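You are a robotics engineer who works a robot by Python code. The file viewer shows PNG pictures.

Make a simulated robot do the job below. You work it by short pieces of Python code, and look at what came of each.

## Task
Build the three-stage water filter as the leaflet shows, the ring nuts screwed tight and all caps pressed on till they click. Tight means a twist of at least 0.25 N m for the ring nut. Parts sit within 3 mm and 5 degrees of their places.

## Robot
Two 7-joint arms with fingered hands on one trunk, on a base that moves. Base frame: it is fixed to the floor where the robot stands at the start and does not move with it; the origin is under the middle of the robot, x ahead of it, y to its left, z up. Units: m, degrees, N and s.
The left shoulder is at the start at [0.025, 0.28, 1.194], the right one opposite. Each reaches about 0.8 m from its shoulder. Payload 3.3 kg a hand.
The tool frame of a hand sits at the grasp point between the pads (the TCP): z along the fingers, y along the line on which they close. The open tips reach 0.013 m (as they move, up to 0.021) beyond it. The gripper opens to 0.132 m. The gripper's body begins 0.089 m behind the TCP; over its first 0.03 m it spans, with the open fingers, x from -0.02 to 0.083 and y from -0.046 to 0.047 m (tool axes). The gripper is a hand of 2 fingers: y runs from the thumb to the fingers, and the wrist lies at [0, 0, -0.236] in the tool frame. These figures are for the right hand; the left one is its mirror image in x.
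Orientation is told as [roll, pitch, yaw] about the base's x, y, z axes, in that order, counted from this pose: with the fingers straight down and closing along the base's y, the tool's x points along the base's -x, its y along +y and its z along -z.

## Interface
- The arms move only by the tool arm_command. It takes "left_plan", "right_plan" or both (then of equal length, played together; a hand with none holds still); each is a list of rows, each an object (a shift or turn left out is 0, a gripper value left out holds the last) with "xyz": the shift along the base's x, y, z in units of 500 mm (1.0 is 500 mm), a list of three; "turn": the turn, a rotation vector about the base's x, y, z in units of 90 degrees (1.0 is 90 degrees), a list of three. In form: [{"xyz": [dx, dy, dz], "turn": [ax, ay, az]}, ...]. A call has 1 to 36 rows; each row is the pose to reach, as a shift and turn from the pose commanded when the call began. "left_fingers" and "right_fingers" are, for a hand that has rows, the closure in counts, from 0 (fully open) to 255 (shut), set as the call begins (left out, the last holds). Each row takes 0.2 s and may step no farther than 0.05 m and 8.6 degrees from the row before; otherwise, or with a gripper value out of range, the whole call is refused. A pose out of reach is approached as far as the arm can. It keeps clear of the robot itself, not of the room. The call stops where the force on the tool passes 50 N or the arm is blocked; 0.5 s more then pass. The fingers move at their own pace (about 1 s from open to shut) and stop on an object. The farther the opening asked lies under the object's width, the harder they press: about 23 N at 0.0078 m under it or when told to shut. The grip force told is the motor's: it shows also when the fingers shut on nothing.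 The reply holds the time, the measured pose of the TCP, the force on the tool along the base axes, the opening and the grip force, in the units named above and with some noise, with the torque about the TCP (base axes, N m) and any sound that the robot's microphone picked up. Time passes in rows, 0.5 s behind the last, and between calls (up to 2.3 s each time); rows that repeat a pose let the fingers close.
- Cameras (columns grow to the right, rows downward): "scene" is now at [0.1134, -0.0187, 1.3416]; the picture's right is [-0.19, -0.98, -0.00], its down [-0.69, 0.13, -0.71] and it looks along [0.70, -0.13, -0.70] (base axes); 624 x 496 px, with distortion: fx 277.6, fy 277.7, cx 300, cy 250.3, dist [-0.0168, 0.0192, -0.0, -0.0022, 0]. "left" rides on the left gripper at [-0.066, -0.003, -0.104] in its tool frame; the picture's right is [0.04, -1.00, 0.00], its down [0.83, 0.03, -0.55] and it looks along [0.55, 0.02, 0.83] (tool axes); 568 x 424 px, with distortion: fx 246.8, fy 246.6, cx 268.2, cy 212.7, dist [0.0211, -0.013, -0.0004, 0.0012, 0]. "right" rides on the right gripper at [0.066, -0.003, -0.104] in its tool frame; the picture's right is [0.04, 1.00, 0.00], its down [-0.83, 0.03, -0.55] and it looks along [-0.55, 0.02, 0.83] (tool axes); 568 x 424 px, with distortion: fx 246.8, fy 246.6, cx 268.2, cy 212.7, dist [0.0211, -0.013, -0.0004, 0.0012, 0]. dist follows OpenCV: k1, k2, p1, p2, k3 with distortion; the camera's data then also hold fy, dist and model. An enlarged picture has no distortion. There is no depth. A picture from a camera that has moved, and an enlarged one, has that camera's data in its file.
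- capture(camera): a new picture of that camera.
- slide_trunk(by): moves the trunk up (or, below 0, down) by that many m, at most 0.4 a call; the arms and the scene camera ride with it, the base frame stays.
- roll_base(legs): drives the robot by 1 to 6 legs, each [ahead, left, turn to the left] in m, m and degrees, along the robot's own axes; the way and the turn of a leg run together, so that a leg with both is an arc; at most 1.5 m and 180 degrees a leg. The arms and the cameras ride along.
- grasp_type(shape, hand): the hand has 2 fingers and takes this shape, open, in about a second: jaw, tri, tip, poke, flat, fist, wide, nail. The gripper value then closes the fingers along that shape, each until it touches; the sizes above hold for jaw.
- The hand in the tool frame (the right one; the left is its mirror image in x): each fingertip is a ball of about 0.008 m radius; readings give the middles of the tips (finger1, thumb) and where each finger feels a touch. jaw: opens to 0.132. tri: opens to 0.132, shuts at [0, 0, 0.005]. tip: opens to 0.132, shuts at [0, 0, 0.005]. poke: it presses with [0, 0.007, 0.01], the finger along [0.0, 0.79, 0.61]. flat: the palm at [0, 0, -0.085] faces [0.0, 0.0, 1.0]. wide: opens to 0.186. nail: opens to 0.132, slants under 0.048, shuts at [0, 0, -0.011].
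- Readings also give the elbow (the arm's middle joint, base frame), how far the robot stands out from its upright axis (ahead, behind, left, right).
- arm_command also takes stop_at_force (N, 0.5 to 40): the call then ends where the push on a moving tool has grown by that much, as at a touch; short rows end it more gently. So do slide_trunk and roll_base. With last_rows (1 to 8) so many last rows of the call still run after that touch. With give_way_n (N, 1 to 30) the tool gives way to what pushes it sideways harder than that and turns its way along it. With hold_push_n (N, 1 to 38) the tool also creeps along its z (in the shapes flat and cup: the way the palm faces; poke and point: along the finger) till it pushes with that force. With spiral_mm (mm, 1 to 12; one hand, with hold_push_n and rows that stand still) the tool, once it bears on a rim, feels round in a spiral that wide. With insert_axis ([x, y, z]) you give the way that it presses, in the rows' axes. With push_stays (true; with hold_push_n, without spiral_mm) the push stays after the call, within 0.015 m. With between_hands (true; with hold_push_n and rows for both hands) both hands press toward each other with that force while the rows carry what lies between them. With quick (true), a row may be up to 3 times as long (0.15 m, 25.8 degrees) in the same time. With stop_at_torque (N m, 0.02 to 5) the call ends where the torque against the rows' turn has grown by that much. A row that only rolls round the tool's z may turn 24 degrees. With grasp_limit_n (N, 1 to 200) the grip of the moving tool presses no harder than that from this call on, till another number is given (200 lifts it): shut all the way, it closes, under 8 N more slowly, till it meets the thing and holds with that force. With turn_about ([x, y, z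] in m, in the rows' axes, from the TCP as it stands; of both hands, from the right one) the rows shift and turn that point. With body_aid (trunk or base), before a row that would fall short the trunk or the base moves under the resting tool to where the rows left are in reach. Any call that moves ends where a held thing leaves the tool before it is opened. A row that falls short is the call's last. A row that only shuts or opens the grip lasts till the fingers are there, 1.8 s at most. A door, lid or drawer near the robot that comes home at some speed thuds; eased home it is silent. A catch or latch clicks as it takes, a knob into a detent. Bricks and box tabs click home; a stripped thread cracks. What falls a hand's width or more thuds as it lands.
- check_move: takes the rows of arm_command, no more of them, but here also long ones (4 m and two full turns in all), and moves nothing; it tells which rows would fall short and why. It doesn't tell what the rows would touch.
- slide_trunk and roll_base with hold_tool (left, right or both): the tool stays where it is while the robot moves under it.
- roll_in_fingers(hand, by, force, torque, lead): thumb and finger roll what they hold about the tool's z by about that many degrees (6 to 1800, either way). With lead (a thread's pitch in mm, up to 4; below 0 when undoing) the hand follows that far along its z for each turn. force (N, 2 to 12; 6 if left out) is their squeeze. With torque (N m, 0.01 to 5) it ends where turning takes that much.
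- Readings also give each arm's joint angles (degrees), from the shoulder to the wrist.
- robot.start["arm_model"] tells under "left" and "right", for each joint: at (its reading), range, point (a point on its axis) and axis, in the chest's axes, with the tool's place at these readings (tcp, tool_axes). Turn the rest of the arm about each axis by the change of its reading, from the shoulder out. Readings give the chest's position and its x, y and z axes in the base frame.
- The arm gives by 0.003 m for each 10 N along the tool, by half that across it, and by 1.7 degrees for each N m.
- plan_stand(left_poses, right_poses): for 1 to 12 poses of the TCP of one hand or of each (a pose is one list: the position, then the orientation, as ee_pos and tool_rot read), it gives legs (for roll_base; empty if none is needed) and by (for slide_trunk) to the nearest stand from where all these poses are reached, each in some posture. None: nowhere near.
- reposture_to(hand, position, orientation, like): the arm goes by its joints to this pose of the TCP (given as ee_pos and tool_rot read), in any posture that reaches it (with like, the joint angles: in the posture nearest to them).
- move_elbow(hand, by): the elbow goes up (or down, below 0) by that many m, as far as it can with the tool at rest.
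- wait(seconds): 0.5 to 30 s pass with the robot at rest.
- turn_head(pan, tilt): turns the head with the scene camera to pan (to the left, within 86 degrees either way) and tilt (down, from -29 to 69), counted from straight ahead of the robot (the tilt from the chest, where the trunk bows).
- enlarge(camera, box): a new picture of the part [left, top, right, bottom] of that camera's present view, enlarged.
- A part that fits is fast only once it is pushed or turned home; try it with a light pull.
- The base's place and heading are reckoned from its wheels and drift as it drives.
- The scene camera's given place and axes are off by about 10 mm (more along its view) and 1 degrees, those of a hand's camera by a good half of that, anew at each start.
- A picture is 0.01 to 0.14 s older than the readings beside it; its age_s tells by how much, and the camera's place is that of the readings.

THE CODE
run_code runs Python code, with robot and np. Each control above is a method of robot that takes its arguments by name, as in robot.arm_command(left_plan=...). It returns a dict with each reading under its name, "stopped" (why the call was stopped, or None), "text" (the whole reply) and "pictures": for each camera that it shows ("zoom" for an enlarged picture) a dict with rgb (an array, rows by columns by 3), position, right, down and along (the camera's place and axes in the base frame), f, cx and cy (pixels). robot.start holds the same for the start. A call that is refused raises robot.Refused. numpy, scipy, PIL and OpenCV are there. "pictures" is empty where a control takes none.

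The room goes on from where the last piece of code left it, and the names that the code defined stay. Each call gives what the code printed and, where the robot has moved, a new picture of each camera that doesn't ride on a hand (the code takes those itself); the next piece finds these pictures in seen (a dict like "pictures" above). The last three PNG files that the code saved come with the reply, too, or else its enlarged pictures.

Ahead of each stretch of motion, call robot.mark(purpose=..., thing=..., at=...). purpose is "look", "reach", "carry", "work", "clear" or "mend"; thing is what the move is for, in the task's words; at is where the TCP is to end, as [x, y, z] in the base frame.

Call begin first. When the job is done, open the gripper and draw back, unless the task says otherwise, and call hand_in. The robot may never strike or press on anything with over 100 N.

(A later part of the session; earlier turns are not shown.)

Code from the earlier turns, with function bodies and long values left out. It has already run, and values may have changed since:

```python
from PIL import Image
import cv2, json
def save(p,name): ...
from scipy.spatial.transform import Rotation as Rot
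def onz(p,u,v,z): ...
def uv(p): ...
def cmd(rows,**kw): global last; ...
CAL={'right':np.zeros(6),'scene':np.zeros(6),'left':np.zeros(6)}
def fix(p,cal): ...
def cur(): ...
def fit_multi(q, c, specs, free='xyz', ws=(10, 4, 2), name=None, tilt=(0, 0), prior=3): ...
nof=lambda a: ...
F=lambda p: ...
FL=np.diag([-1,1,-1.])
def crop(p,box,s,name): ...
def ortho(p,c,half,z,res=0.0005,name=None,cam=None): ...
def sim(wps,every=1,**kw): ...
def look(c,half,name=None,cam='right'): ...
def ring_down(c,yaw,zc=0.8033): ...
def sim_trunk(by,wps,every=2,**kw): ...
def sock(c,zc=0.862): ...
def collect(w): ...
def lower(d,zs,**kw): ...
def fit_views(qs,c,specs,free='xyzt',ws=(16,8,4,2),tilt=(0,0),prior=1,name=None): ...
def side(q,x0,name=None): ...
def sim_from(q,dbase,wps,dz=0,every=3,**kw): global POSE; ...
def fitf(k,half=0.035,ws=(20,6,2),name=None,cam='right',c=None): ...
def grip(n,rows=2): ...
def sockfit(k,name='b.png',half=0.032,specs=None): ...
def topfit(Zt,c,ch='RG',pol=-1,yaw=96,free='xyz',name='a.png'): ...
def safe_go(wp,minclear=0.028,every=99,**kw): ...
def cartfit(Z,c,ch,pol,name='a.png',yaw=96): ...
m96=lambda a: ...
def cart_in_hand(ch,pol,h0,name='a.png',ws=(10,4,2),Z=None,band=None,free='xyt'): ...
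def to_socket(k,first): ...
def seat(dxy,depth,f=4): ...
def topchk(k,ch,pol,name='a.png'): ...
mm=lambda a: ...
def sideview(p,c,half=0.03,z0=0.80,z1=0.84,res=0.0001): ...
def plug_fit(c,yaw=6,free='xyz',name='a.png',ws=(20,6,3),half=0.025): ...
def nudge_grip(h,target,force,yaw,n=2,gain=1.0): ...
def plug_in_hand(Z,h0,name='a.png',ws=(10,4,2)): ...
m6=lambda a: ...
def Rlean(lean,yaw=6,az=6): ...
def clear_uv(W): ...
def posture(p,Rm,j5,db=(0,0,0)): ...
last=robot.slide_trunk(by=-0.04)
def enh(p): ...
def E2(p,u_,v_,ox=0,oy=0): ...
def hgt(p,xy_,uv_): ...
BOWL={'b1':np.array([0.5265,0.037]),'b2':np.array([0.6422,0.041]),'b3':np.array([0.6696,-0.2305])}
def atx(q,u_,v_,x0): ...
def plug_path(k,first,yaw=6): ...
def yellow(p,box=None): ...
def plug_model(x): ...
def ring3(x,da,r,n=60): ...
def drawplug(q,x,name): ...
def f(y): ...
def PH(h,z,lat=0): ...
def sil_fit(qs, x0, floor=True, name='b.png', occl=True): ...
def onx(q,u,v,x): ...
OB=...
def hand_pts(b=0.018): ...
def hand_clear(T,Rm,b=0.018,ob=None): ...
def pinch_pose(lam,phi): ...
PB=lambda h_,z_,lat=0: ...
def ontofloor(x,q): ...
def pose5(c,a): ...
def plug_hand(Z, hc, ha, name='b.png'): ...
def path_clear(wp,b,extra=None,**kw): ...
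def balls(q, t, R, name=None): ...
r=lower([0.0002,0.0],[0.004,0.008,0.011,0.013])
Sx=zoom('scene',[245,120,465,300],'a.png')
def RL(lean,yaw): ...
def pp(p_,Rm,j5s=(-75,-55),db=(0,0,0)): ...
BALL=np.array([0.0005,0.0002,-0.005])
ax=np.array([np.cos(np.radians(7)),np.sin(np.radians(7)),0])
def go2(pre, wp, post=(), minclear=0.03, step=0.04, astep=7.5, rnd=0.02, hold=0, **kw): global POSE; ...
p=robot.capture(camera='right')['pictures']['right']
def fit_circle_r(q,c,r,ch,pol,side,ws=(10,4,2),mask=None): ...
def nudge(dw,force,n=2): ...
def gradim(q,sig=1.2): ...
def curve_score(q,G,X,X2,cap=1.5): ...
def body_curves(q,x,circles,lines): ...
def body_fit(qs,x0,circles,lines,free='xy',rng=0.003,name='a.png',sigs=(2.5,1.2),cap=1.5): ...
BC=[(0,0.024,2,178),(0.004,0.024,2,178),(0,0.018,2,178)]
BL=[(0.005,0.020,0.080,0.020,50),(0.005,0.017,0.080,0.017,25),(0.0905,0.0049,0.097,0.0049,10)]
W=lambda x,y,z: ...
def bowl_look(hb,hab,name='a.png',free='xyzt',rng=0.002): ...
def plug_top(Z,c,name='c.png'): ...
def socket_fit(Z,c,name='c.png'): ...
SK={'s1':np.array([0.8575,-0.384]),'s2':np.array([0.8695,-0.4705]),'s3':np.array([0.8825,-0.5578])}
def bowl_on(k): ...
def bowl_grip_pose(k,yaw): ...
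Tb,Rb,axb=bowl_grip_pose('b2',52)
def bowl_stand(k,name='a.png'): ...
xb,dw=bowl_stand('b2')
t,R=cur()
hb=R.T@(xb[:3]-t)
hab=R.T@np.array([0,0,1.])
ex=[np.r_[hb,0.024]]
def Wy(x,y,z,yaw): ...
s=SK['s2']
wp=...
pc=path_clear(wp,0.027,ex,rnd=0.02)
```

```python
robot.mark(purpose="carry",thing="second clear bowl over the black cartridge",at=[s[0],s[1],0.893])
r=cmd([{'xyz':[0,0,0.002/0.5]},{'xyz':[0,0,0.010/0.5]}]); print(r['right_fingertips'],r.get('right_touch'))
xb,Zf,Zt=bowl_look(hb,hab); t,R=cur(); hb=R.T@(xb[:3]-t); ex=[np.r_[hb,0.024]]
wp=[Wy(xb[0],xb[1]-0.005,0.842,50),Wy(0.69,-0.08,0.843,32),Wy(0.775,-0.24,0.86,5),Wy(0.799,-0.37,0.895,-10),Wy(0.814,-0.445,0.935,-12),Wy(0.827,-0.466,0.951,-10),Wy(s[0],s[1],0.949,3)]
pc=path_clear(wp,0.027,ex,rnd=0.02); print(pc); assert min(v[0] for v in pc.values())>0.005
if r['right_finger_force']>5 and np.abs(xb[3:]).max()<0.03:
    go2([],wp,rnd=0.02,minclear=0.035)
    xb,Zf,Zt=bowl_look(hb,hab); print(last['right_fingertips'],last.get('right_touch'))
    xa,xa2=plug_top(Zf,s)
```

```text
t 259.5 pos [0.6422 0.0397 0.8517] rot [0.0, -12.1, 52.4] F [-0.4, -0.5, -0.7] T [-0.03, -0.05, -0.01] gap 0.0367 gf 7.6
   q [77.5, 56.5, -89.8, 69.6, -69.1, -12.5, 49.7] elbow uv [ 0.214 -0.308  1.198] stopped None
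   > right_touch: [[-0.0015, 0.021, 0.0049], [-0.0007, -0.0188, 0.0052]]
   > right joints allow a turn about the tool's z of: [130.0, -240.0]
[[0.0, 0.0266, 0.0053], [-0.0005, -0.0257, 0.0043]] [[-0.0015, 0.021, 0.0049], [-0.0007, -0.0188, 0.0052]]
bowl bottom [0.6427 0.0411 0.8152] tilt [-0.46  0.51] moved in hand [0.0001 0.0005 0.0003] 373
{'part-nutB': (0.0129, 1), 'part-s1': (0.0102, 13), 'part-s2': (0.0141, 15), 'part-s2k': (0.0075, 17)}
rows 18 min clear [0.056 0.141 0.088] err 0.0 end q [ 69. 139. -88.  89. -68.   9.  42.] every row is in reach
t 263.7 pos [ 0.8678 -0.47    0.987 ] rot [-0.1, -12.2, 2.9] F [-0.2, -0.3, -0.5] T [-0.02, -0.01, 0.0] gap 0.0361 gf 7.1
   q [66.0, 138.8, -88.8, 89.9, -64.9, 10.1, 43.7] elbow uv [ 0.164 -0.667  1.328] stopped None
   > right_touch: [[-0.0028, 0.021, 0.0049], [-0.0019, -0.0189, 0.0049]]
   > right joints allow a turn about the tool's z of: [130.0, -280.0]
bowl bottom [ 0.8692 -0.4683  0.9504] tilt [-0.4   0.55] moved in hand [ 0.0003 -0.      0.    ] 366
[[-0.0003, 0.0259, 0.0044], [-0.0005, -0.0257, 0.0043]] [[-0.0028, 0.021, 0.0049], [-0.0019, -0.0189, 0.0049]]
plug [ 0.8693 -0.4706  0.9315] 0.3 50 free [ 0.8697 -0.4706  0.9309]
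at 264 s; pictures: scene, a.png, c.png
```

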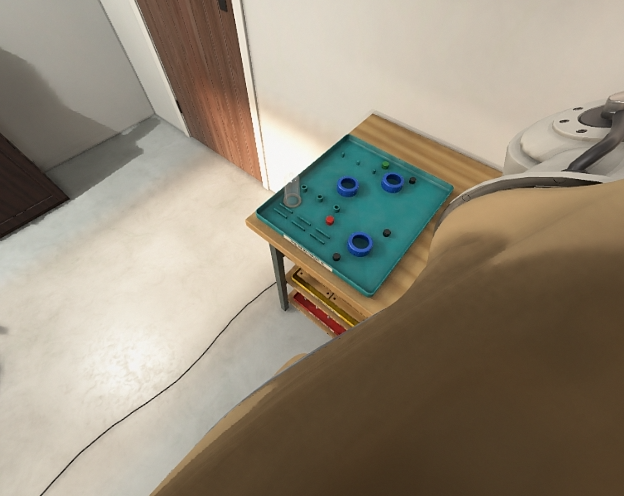

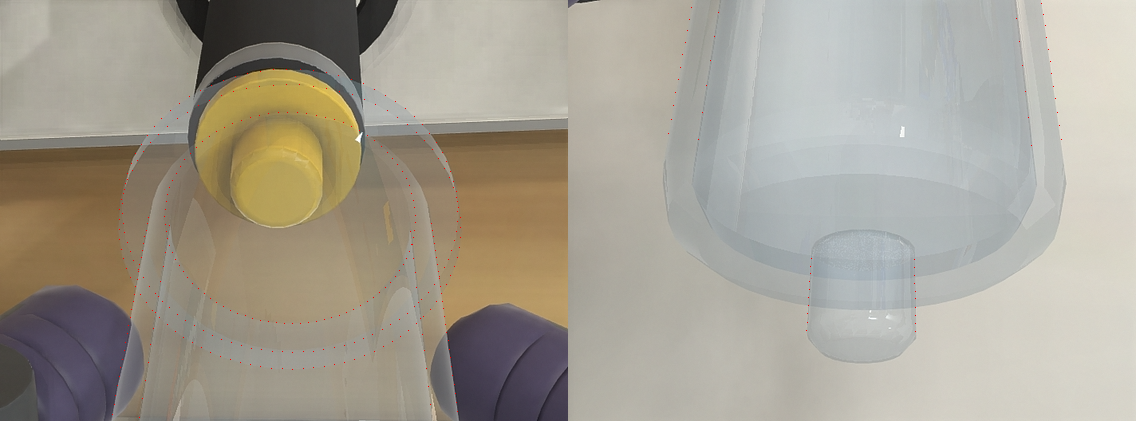

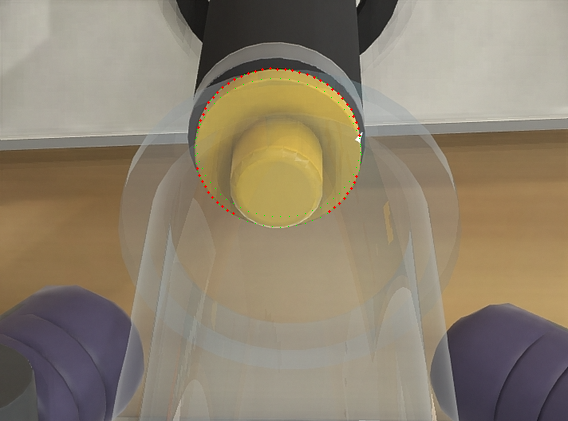

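```python
def bowl_down(k,xb,xa,xa2,zb=0.8655,bias=(-0.001,0)):
    global hb
    t,R=cur(); hb=R.T@(xb[:3]-t); d=(xa[:2]+xa2[:2])/2-xb[:2]; D=xb[2]-zb; print(d,D); assert np.linalg.norm(d)<0.005
    ob={k_:v for k_,v in OB.items() if not k_.startswith(k)}; print(hand_clear(t+[d[0],d[1],-D-0.008],R,0.0365,ob))
    fr=np.array([0.04,0.11,0.21,0.35,0.52,0.69,0.84,0.95,1.0])
    cmd([{'xyz':(np.r_[d+np.array(bias)*f_,-D*f_]/0.5).tolist()} for f_ in fr])
    x,Zf,Zt=bowl_look(hb,hab,free='xy'); xs,c2=socket_fit(Zf,SK[k]); save(Zf,'b.png'); return x,xs,c2
xb,xs,c2=bowl_down('s2',xb,xa,xa2)
```

```text
[ 0.0003 -0.0023] 0.08491564173576127
{'s1': 0.0049, 's3': 0.0134}
t 266.0 pos [ 0.8655 -0.4715  0.9014] rot [-0.1, -12.2, 2.9] F [0.1, 0.1, -0.5] T [0.0, 0.01, 0.02] gap 0.0361 gf 7.1
   q [76.5, 134.5, -105.8, 87.3, -55.1, 2.8, 42.6] elbow uv [ 0.18  -0.668  1.282] stopped None
   > right_touch: [[-0.0022, 0.0214, 0.0048], [-0.0023, -0.0189, 0.0049]]
   > right joints allow a turn about the tool's z of: [140.0, -260.0]
bowl bottom [ 0.8679 -0.4705  0.8645] tilt [-0.07 -0.14] moved in hand [0.0002 0.0003 0.    ] 315
collar [ 0.8681 -0.4713  0.8608] 0.5 21 ring outer [ 0.8688 -0.4712  0.8555] 0.0245 0.64
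at 266 s; pictures: scene, a.png, c.png, b.png
```

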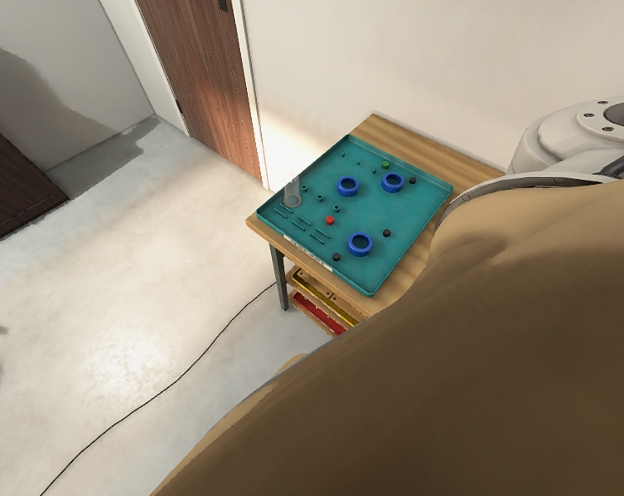

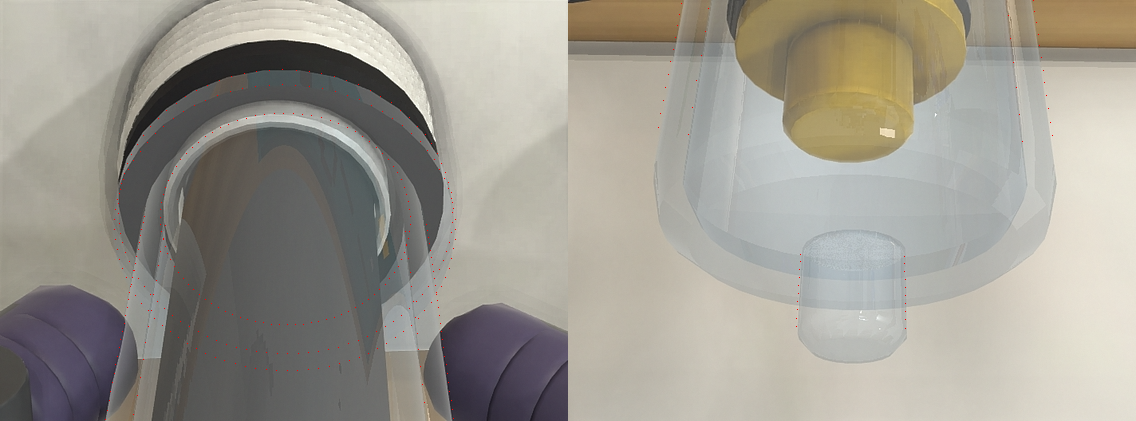

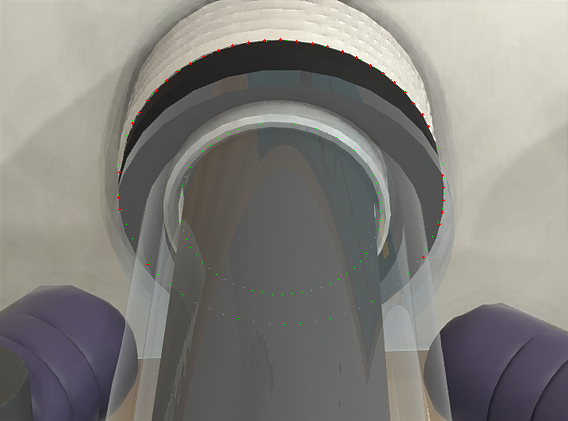

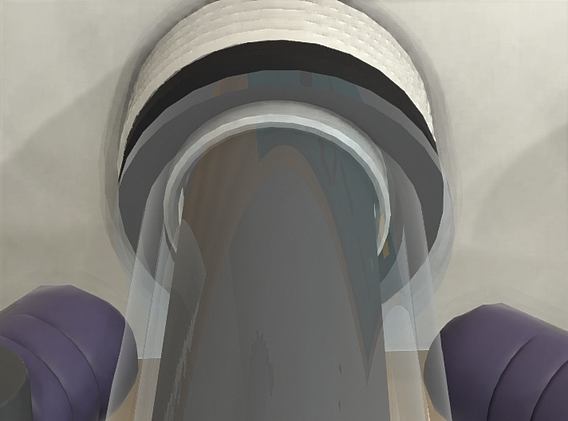

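```python
def bowl_seat(k,xb,xs,c2):
    d=(xs[:2]+c2[:2])/2-xb[:2]; print(d); assert np.linalg.norm(d)<0.003; D=xb[2]-0.8572+0.002
    lower(d,[0.0015,0.004,D-0.002,D,D])
    x,Zf,Zt=bowl_look(hb,hab,free='xyz',rng=0.001); xs,c2=socket_fit(Zf,SK[k]); save(Zf,'b.png'); return x
xb=bowl_seat('s2',xb,xs,c2)
```

```text
[ 0.0006 -0.0008]
t 267.2 pos [ 0.8664 -0.4732  0.8928] rot [0.0, -12.3, 2.9] F [-0.3, -0.2, 5.8] T [0.02, 0.01, 0.02] gap 0.0362 gf 7.0
   q [77.6, 134.0, -107.7, 86.3, -54.0, 2.5, 42.1] elbow uv [ 0.179 -0.666  1.279] stopped None
   > right_touch: [[-0.0012, 0.0201, 0.0052], [-0.0011, -0.0186, 0.0048]]
   > right joints allow a turn about the tool's z of: [140.0, -260.0]
bowl bottom [ 0.8699 -0.4702  0.8575] tilt [-0.16 -0.3 ] moved in hand [0.0008 0.0003 0.0006] 325
collar [ 0.8689 -0.4695  0.8608] 0.36 20 ring outer [ 0.8694 -0.4695  0.8555] 0.0244 0.43
at 267 s; pictures: scene, a.png, c.png, b.png
```

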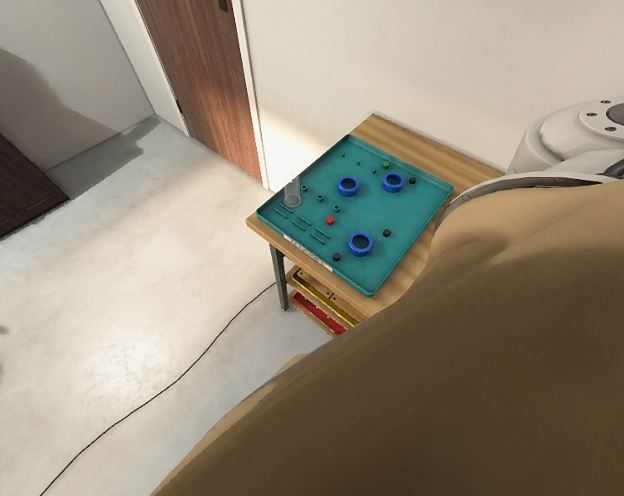

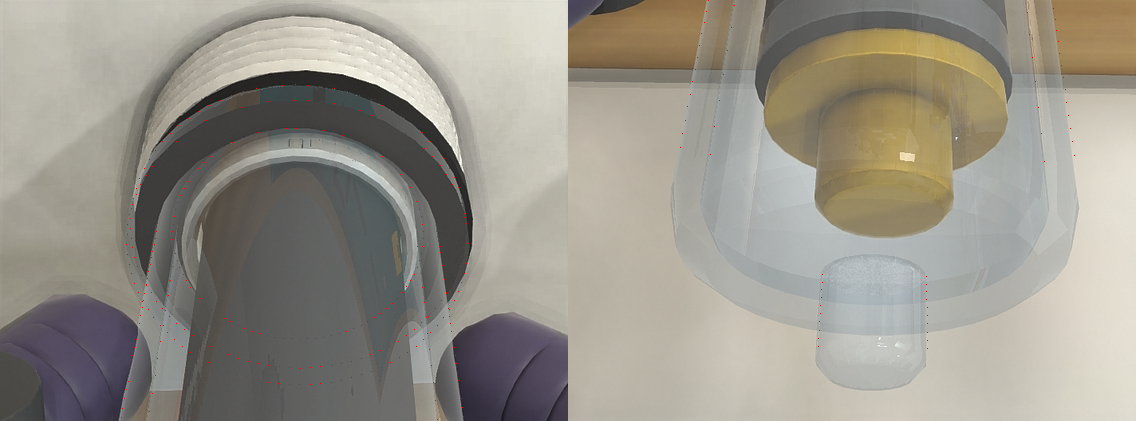

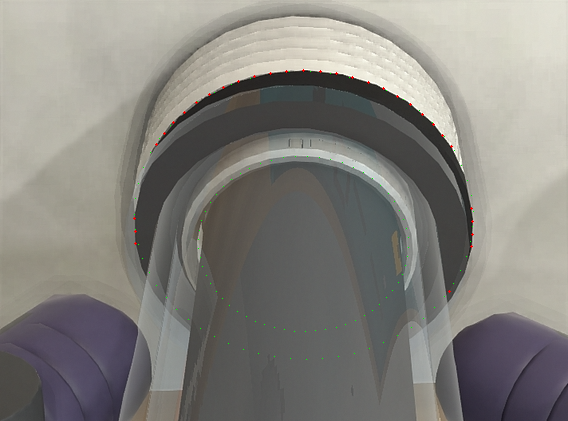

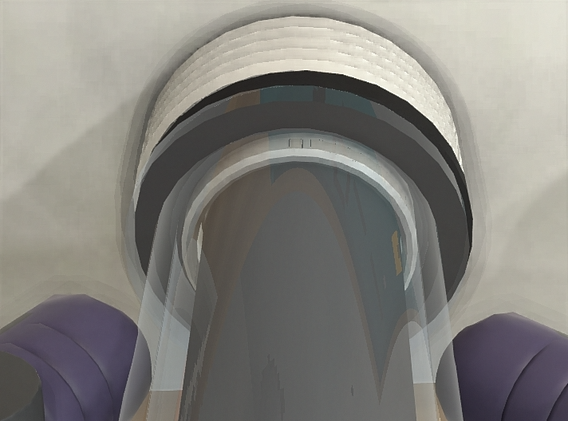

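```python
bowl_on('s2')
t,R=cur(); Tb,Rb,axb=bowl_grip_pose('b1',52); ax=np.array([np.cos(np.radians(7)),np.sin(np.radians(7)),0])
wp=[(t-ax*0.052+[0,0,0.003],R),([0.785,-0.39,0.89],RL(12,3)),([0.745,-0.27,0.88],RL(12,12)),([0.64,-0.15,0.868],RL(12,32)),(Tb-axb*0.062+[0.012,-0.008,0.014],Rb),(Tb-axb*0.014+[0,0,0.003],Rb)]
OB['b1n']=(BOWL['b1'][0],BOWL['b1'][1],0.0055,0.903)
pc=path_clear(wp+[(Tb,Rb)],0.0352,rnd=0.02); print(pc); assert min(v[0] for v in pc.values())>0.0035
robot.mark(purpose="reach",thing="third clear bowl",at=Tb.tolist())
go2([(0,0,0.0015),tuple(-ax*0.004+[0,0,0.002])],wp,post=[Tb-axb*0.003,Tb],right_fingers=146)
xb,dw=bowl_stand('b1')
```

```text
{'s1': (0.007, 0), 's2': (0.0066, 0), 'b1': (0.0065, 17)}
rows 22 min clear [0.105 0.17  0.059] err 0.0 end q [  82.   47. -100.   85.  -70.  -16.   76.] every row is in reach
t 271.9 pos [0.5232 0.0337 0.8419] rot [0.2, -11.9, 52.3] F [0.1, -0.3, 1.0] T [-0.03, 0.02, -0.02] gap 0.0559 gf 0.1
   q [84.6, 46.4, -104.5, 86.2, -68.0, -14.8, 77.4] elbow uv [ 0.184 -0.269  1.213] stopped None
   > right joints allow a turn about the tool's z of: [100.0, -260.0]
bowl [0.5267 0.0392 0.8055] 412 off [0.002 0.002] ball above bottom 0.0314
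at 272 s; pictures: scene, a.png
```

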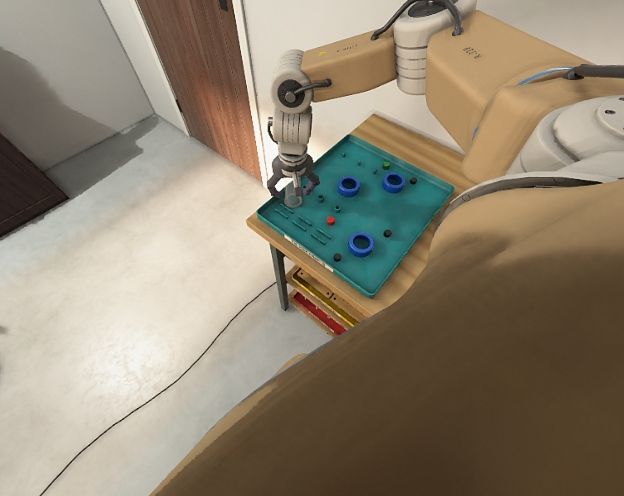

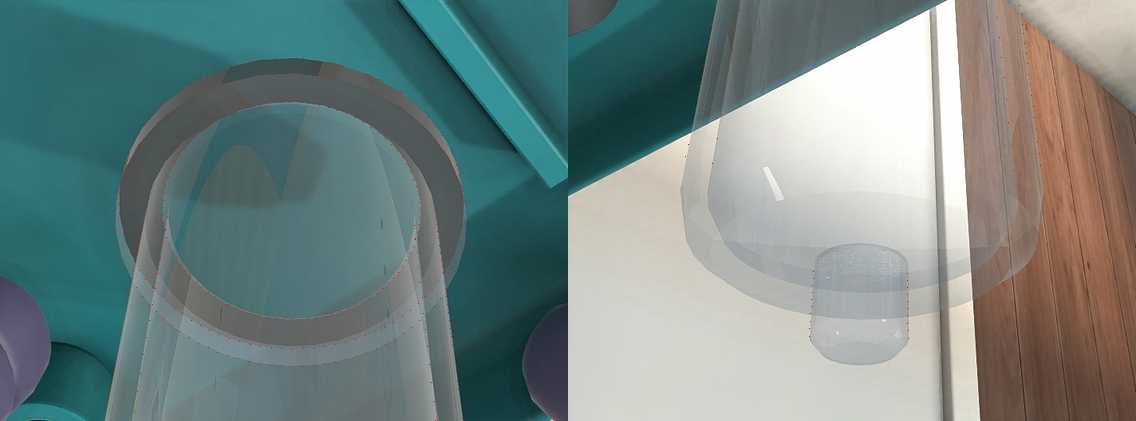

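```python
nudge(dw,7,3); print(last['right_fingertips'],last.get('right_touch'))
xb,dw=bowl_stand('b1'); t,R=cur(); hb=R.T@(xb[:3]-t); hab=R.T@np.array([0,0,1.]); ex=[np.r_[hb,0.024]]
OB.pop('b1',None); OB.pop('b1n',None); s=SK['s3']
wpa=[Wy(xb[0]+0.003,xb[1]-0.003,0.842,50),Wy(0.64,-0.10,0.843,32),Wy(0.775,-0.24,0.86,0),Wy(0.799,-0.37,0.885,-20),Wy(0.81,-0.46,0.905,-30),Wy(0.826,-0.53,0.935,-32),Wy(0.84,-0.553,0.951,-28),Wy(s[0],s[1],0.949,3)]
wpb=[Wy(xb[0]+0.003,xb[1]-0.003,0.842,50),Wy(0.66,-0.09,0.843,32),Wy(0.84,-0.22,0.86,10),Wy(0.917,-0.35,0.89,6),Wy(0.932,-0.47,0.915,6),Wy(0.934,-0.535,0.94,6),Wy(0.922,-0.553,0.951,5),Wy(s[0],s[1],0.949,3)]
for wp in (wpa,wpb):
    pc=path_clear(wp,0.027,ex,rnd=0.02); print(pc); o=sim(wp,rnd=0.02,every=2); print(max(a[1] for a in o))
```

```text
t 273.0 pos [0.527  0.037  0.8422] rot [0.2, -12.0, 52.3] F [1.3, -0.2, -0.3] T [0.0, -0.01, -0.02] gap 0.0354 gf 6.0
   q [84.6, 46.4, -104.5, 85.4, -67.8, -14.5, 76.7] elbow uv [ 0.184 -0.269  1.213] stopped None
   > right_mean force: [0.36, -0.24, -0.02]
   > right_touch: [[-0.0008, 0.0207, 0.0043], [0.0016, -0.0181, 0.0054]]
   > right joints allow a turn about the tool's z of: [100.0, -260.0]
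[[0.0002, 0.0276, 0.0049], [-0.0001, -0.0249, 0.0048]] [[-0.0008, 0.0207, 0.0043], [0.0016, -0.0181, 0.0054]]
bowl [0.5269 0.0385 0.8042] 404 off [-0.0012  0.0004] ball above bottom 0.0317
{'part-nutB': (0.0148, 4), 'part-s1': (0.0121, 14), 's1': (0.0086, 15), 'part-s2': (0.0113, 16), 's2': (0.0101, 17), 'part-s3k': (0.0075, 23)}
0 [  87.   48. -103.   88.  -72.  -14.   80.] 0.0 [0.156 0.339 0.201] [ 0.189 -0.268  1.225]
2 [  89.   60. -103.  101.  -76.  -16.   88.] 0.0 [0.133 0.339 0.182] [ 0.226 -0.32   1.233]
4 [  89.   74. -103.  110.  -76.  -18.   92.] 0.0 [0.123 0.339 0.153] [ 0.253 -0.384  1.234]
6 [  95.   87. -108.  114.  -77.  -18.   93.] 0.0 [0.118 0.336 0.126] [ 0.264 -0.449  1.238]
8 [ 75.  98. -89. 112. -76. -15.  93.] 0.0 [0.108 0.305 0.112] [ 0.262 -0.506  1.248]
10 [ 74. 108. -90. 108. -73. -12.  92.] 0.0 [0.097 0.262 0.111] [ 0.251 -0.553  1.262]
12 [ 75. 120. -92. 110. -73. -10.  94.] 0.0 [0.092 0.216 0.12 ] [ 0.226 -0.607  1.277]
14 [ 75. 131. -92. 109. -73.  -7.  92.] 0.0 [0.095 0.181 0.088] [ 0.192 -0.652  1.29 ]
16 [ 74. 141. -93. 104. -73.  -2.  85.] 0.0 [0.086 0.155 0.086] [ 0.157 -0.683  1.304]
18 [  42.  144. -108.   98.  -33.   19.   84.] 0.0 [0.038 0.108 0.11 ] [ 0.151 -0.632  1.403]
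20 [  42.  142. -112.   91.  -27.   25.   68.] 0.0 [0.035 0.112 0.129] [ 0.157 -0.632  1.398]
22 [  43.  139. -116.   84.  -21.   31.   54.] 0.0 [0.035 0.12  0.145] [ 0.167 -0.63   1.387]
23 [  43.  139. -117.   82.  -20.   32.   51.] 0.0 [0.035 0.122 0.148] [ 0.169 -0.629  1.384]
24 min clear [0.035 0.108 0.081] every row is in reach
5.432672070106328e-09
{'part-nutB': (0.0146, 4), 's1': (0.0105, 14), 'part-s3': (0.014, 21), 'part-s3k': (0.0054, 21)}
0 [  87.   48. -103.   88.  -72.  -14.   80.] 0.0 [0.157 0.339 0.201] [ 0.188 -0.268  1.224]
2 [  89.   60. -103.   99.  -75.  -15.   86.] 0.0 [0.133 0.339 0.183] [ 0.225 -0.318  1.233]
4 [  89.   73. -103.  105.  -75.  -16.   87.] 0.0 [0.123 0.339 0.156] [ 0.252 -0.379  1.235]
6 [  90.   85. -103.  106.  -75.  -16.   82.] 0.0 [0.119 0.338 0.129] [ 0.264 -0.439  1.237]
8 [  91.   95. -103.  100.  -74.  -14.   75.] 0.0 [0.118 0.325 0.11 ] [ 0.264 -0.488  1.238]
10 [  91.  101. -101.   90.  -74.  -11.   66.] 0.0 [0.118 0.303 0.1  ] [ 0.26  -0.519  1.238]
12 [ 91. 107. -98.  81. -74.  -8.  55.] 0.0 [0.118 0.279 0.094] [ 0.251 -0.552  1.24 ]
14 [ 88. 113. -95.  72. -75.  -5.  42.] 0.0 [0.113 0.258 0.096] [ 0.242 -0.578  1.246]
16 [ 85. 119. -92.  64. -74.  -0.  30.] 0.0 [0.102 0.235 0.104] [ 0.228 -0.605  1.255]
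18 [ 81. 124. -91.  56. -73.   7.  18.] 0.0 [0.09  0.213 0.115] [ 0.215 -0.626  1.268]
20 [ 75. 127. -92.  45. -74.  17.   7.] 0.0 [0.069 0.19  0.131] [ 0.205 -0.636  1.286]
22 [ 79. 141. -88.  68. -77.   7.  16.] 0.0 [0.064 0.167 0.138] [ 0.156 -0.688  1.288]
23 min clear [0.064 0.167 0.094] every row is in reach
1.765997228012644e-10
at 273 s; pictures: scene, a.png
```

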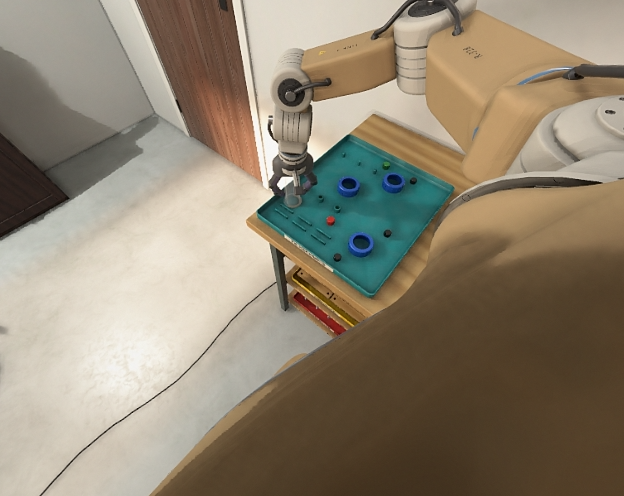

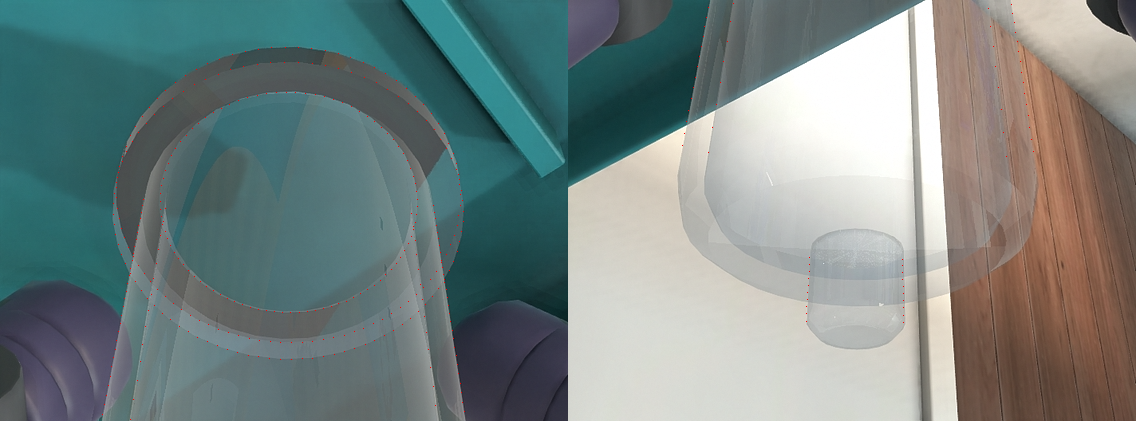

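```python
q=F(Sx) if False else fix(Sx,CAL['scene'])
for u,v in [(345,2),(420,42),(520,92),(615,140)]:
    X=onz(q,u,v,0.80); print(X.round(3),uv(X).round(3))
print(uv(np.array([0.934+0.024,-0.535,0.94])),uv(np.array([0.917+0.024,-0.35,0.94])),uv(np.array([0.8825,-0.5578,0.9])))
```

```text
[0.962 0.119 0.8  ] [ 0.573 -0.019  0.8  ]
[0.963 0.007 0.8  ] [ 0.563 -0.13   0.8  ]
[ 0.97  -0.125  0.8  ] [ 0.556 -0.262  0.8  ]
[ 0.974 -0.239  0.8  ] [ 0.549 -0.375  0.8  ]
[ 0.502  -0.6681  0.94  ] [ 0.5041 -0.4824  0.94  ] [ 0.4245 -0.6831  0.9   ]
at 273 s; pictures: none, as the robot has not moved
```

```python
q=F(p); print(q['position'])
for u,v in [(300,685),(500,697),(720,709),(20,672)]:
    X=onz(q,(u+.5)/2-.5,(v+.5)/2-.5,0.80); print(X.round(3),uv(X).round(3))
q=F(Zf); im=Zf['rgb']; save(Zf,'a.png'); print(q['position'])
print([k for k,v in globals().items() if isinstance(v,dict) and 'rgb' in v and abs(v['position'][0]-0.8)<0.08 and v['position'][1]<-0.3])
```

```text
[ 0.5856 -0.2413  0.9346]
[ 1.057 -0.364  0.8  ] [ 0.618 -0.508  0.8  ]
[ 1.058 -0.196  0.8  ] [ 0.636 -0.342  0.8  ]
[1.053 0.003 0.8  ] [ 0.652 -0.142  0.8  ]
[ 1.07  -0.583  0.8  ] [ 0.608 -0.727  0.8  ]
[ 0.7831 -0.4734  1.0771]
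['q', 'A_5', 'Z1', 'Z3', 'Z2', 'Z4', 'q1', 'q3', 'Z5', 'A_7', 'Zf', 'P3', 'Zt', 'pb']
at 273 s; pictures: a.png
```

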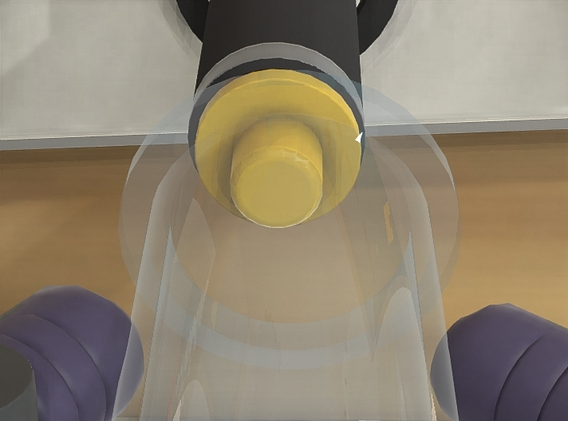

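```python
wp=[Wy(xb[0]+0.003,xb[1]-0.003,0.843,50),Wy(0.66,-0.09,0.846,32),Wy(0.84,-0.22,0.862,10),Wy(0.918,-0.35,0.89,6),Wy(0.931,-0.47,0.918,6),Wy(0.932,-0.53,0.944,6),Wy(0.921,-0.552,0.9525,5),Wy(s[0],s[1],0.9495,3)]
pc=path_clear(wp,0.027,ex,rnd=0.02); print(pc); assert min(v[0] for v in pc.values())>0.005
robot.mark(purpose="carry",thing="third clear bowl over the orange cartridge",at=Wy(s[0],s[1],0.857,3)[0].tolist())
go2([(0,0,0.006)],wp,rnd=0.02,minclear=0.035)
xb,Zf,Zt=bowl_look(hb,hab); print(last['right_fingertips'],last.get('right_touch'))
xa,xa2=plug_top(Zf,s)
```

```text
{'s1': (0.0114, 13), 'part-s3k': (0.0071, 20)}
rows 23 min clear [0.063 0.167 0.093] err 0.0 end q [ 79. 141. -88.  68. -77.   7.  16.] every row is in reach
t 278.3 pos [ 0.8816 -0.5605  0.9874] rot [-0.2, -12.0, 3.0] F [-0.3, 0.1, -0.8] T [0.0, -0.02, 0.0] gap 0.0358 gf 7.3
   q [72.3, 141.7, -92.5, 71.5, -69.2, 14.0, 21.7] elbow uv [ 0.154 -0.685  1.308] stopped None
   > right_touch: [[-0.0021, 0.0204, 0.0048], [0.0005, -0.0191, 0.0049]]
   > right joints allow a turn about the tool's z of: [160.0, -260.0]
bowl bottom [ 0.8835 -0.5603  0.9494] tilt [-0.42  0.89] moved in hand [-0.0003 -0.0004 -0.0001] 366
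[[-0.0008, 0.0254, 0.0049], [-0.0005, -0.025, 0.0036]] [[-0.0021, 0.0204, 0.0048], [0.0005, -0.0191, 0.0049]]
plug [ 0.8809 -0.5594  0.9315] 0.56 28 free [ 0.8785 -0.5599  0.9365]
at 278 s; pictures: scene, a.png, c.png
```

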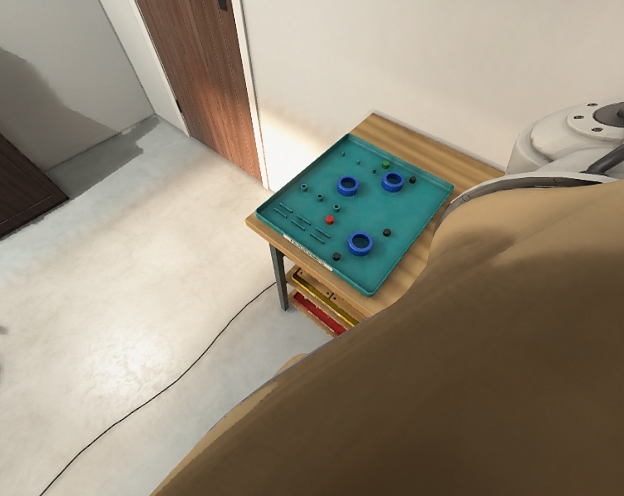

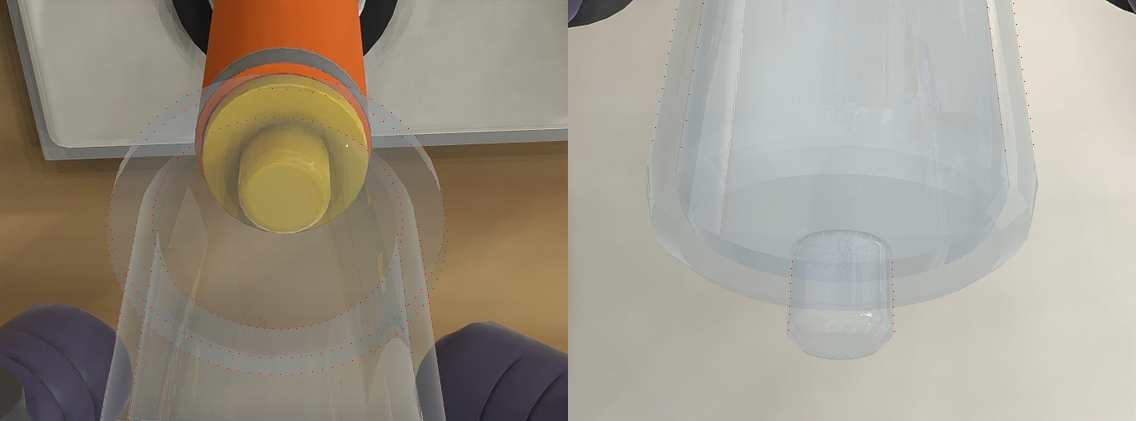

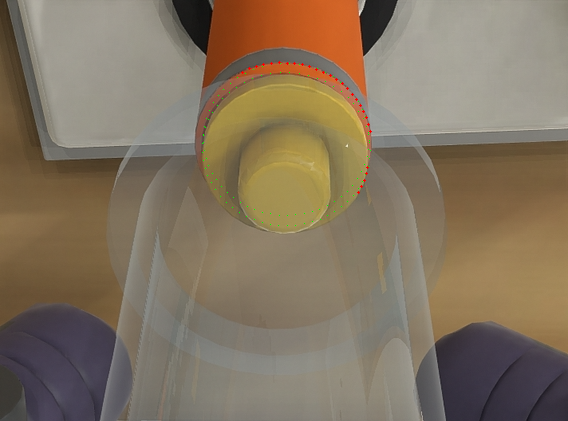

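```python
sp0=[(0,0.013,'G',-1,'far',lambda a:np.abs(np.sin(a-np.radians(3)))>0.55),(-0.003,0.013,'G',-1,'near')]
xa,e,n=fit_multi(F(Zf),np.array([0.8835,-0.5593,0.9315]),sp0,'xy',ws=(8,4,2),name='d.png'); xa2,e2_,n2=fit_multi(F(Zf),xa[:3],sp0,'xyz',ws=(3,2)); print(xa[:3],e,n,xa2[:3],e2_)
assert e<0.5 and abs(xa2[2]-0.9315)<0.002
xb,xs,c2=bowl_down('s3',xb,xa[:3],xa2[:3],bias=(-0.0005,0))
```

```text
[ 0.8827 -0.5594  0.9315] 0.19387707140637864 43 [ 0.8834 -0.5594  0.9299] 0.22455831877351898
[-0.0004  0.0009] 0.08393283881290725
{'s2': 0.0074}
t 280.6 pos [ 0.8812 -0.5583  0.9033] rot [0.0, -11.9, 3.1] F [-0.9, -0.4, -0.1] T [-0.02, -0.01, -0.03] gap 0.0358 gf 6.8
   q [84.3, 139.3, -105.8, 69.8, -61.2, 7.3, 20.9] elbow uv [ 0.163 -0.687  1.257] stopped None
   > right_touch: [[-0.0005, 0.0213, 0.0044], [0.0004, -0.0186, 0.0041]]
   > right joints allow a turn about the tool's z of: [170.0, -250.0]
bowl bottom [ 0.8805 -0.5569  0.8657] tilt [-0.18 -0.01] moved in hand [0.0003 0.0001 0.    ] 320
collar [ 0.8806 -0.5584  0.8608] 0.49 24 ring outer [ 0.8805 -0.559   0.8555] 0.0246 0.56
at 281 s; pictures: scene, a.png, c.png, b.png
```

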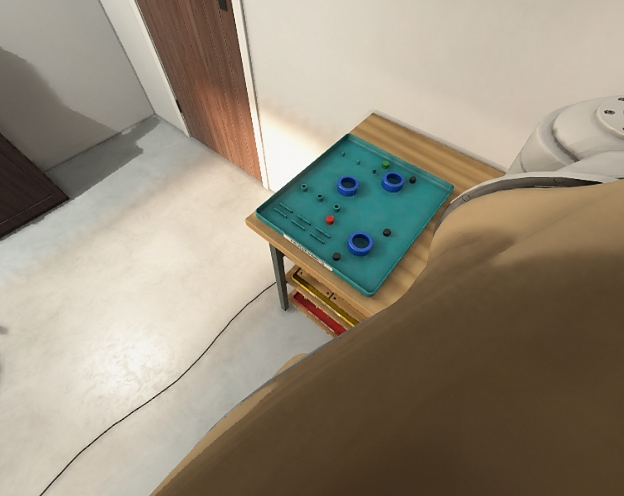

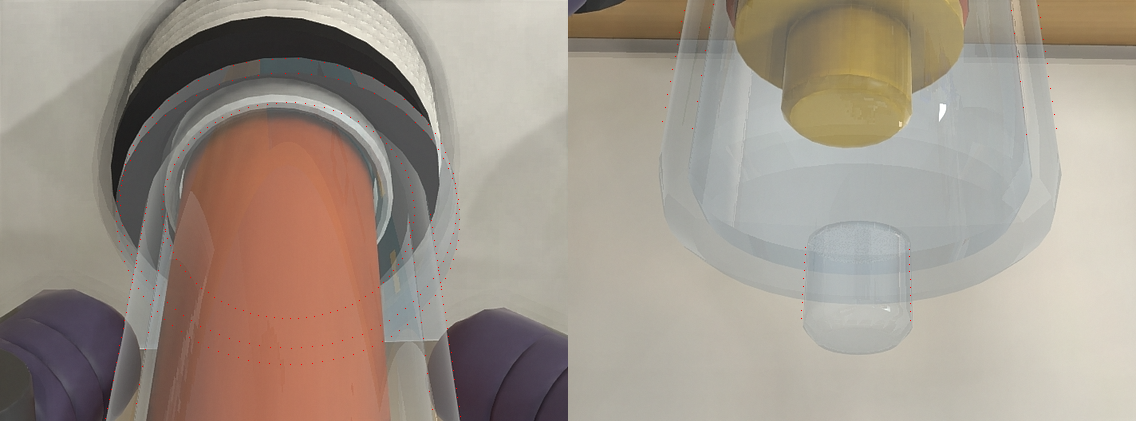

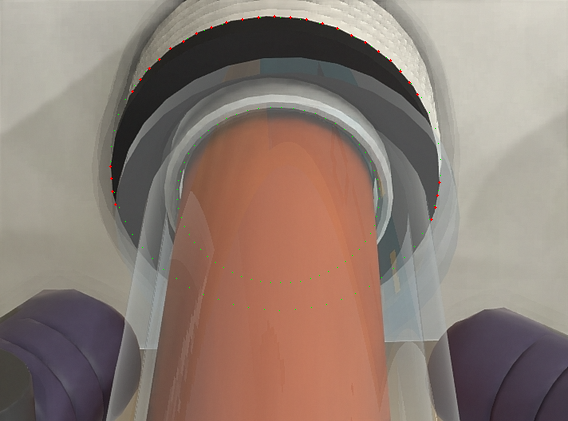

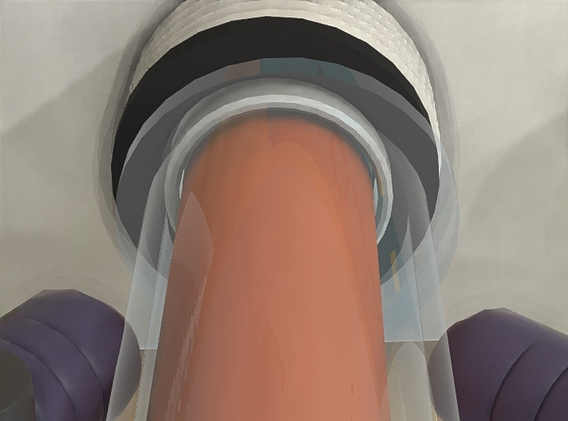

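```python
xb=bowl_seat('s3',xb,xs,c2)
pS3=robot.capture(camera='right')['pictures']['right']; Image.fromarray(cv2.resize(pS3['rgb'],None,fx=2,fy=2,interpolation=cv2.INTER_CUBIC)).save('d.png')
```

```text
[ 0.0001 -0.0018]
t 281.7 pos [ 0.8809 -0.5614  0.8951] rot [0.0, -12.0, 2.9] F [-1.9, 0.6, 4.7] T [0.02, 0.03, 0.04] gap 0.0359 gf 6.8
   q [85.6, 138.9, -107.6, 68.3, -60.1, 7.4, 20.0] elbow uv [ 0.162 -0.685  1.25 ] stopped None
   > right_touch: [[-0.0013, 0.0209, 0.0048], [0.0014, -0.0174, 0.0035]]
   > right joints allow a turn about the tool's z of: [170.0, -250.0]
bowl bottom [ 0.8822 -0.5584  0.8582] tilt [-0.06 -0.15] moved in hand [0.0003 0.0004 0.0002] 333
collar [ 0.8824 -0.5579  0.8608] 0.43 24 ring outer [ 0.8821 -0.5584  0.8555] 0.0245 0.64
at 282 s; pictures: scene, c.png, b.png, d.png
```

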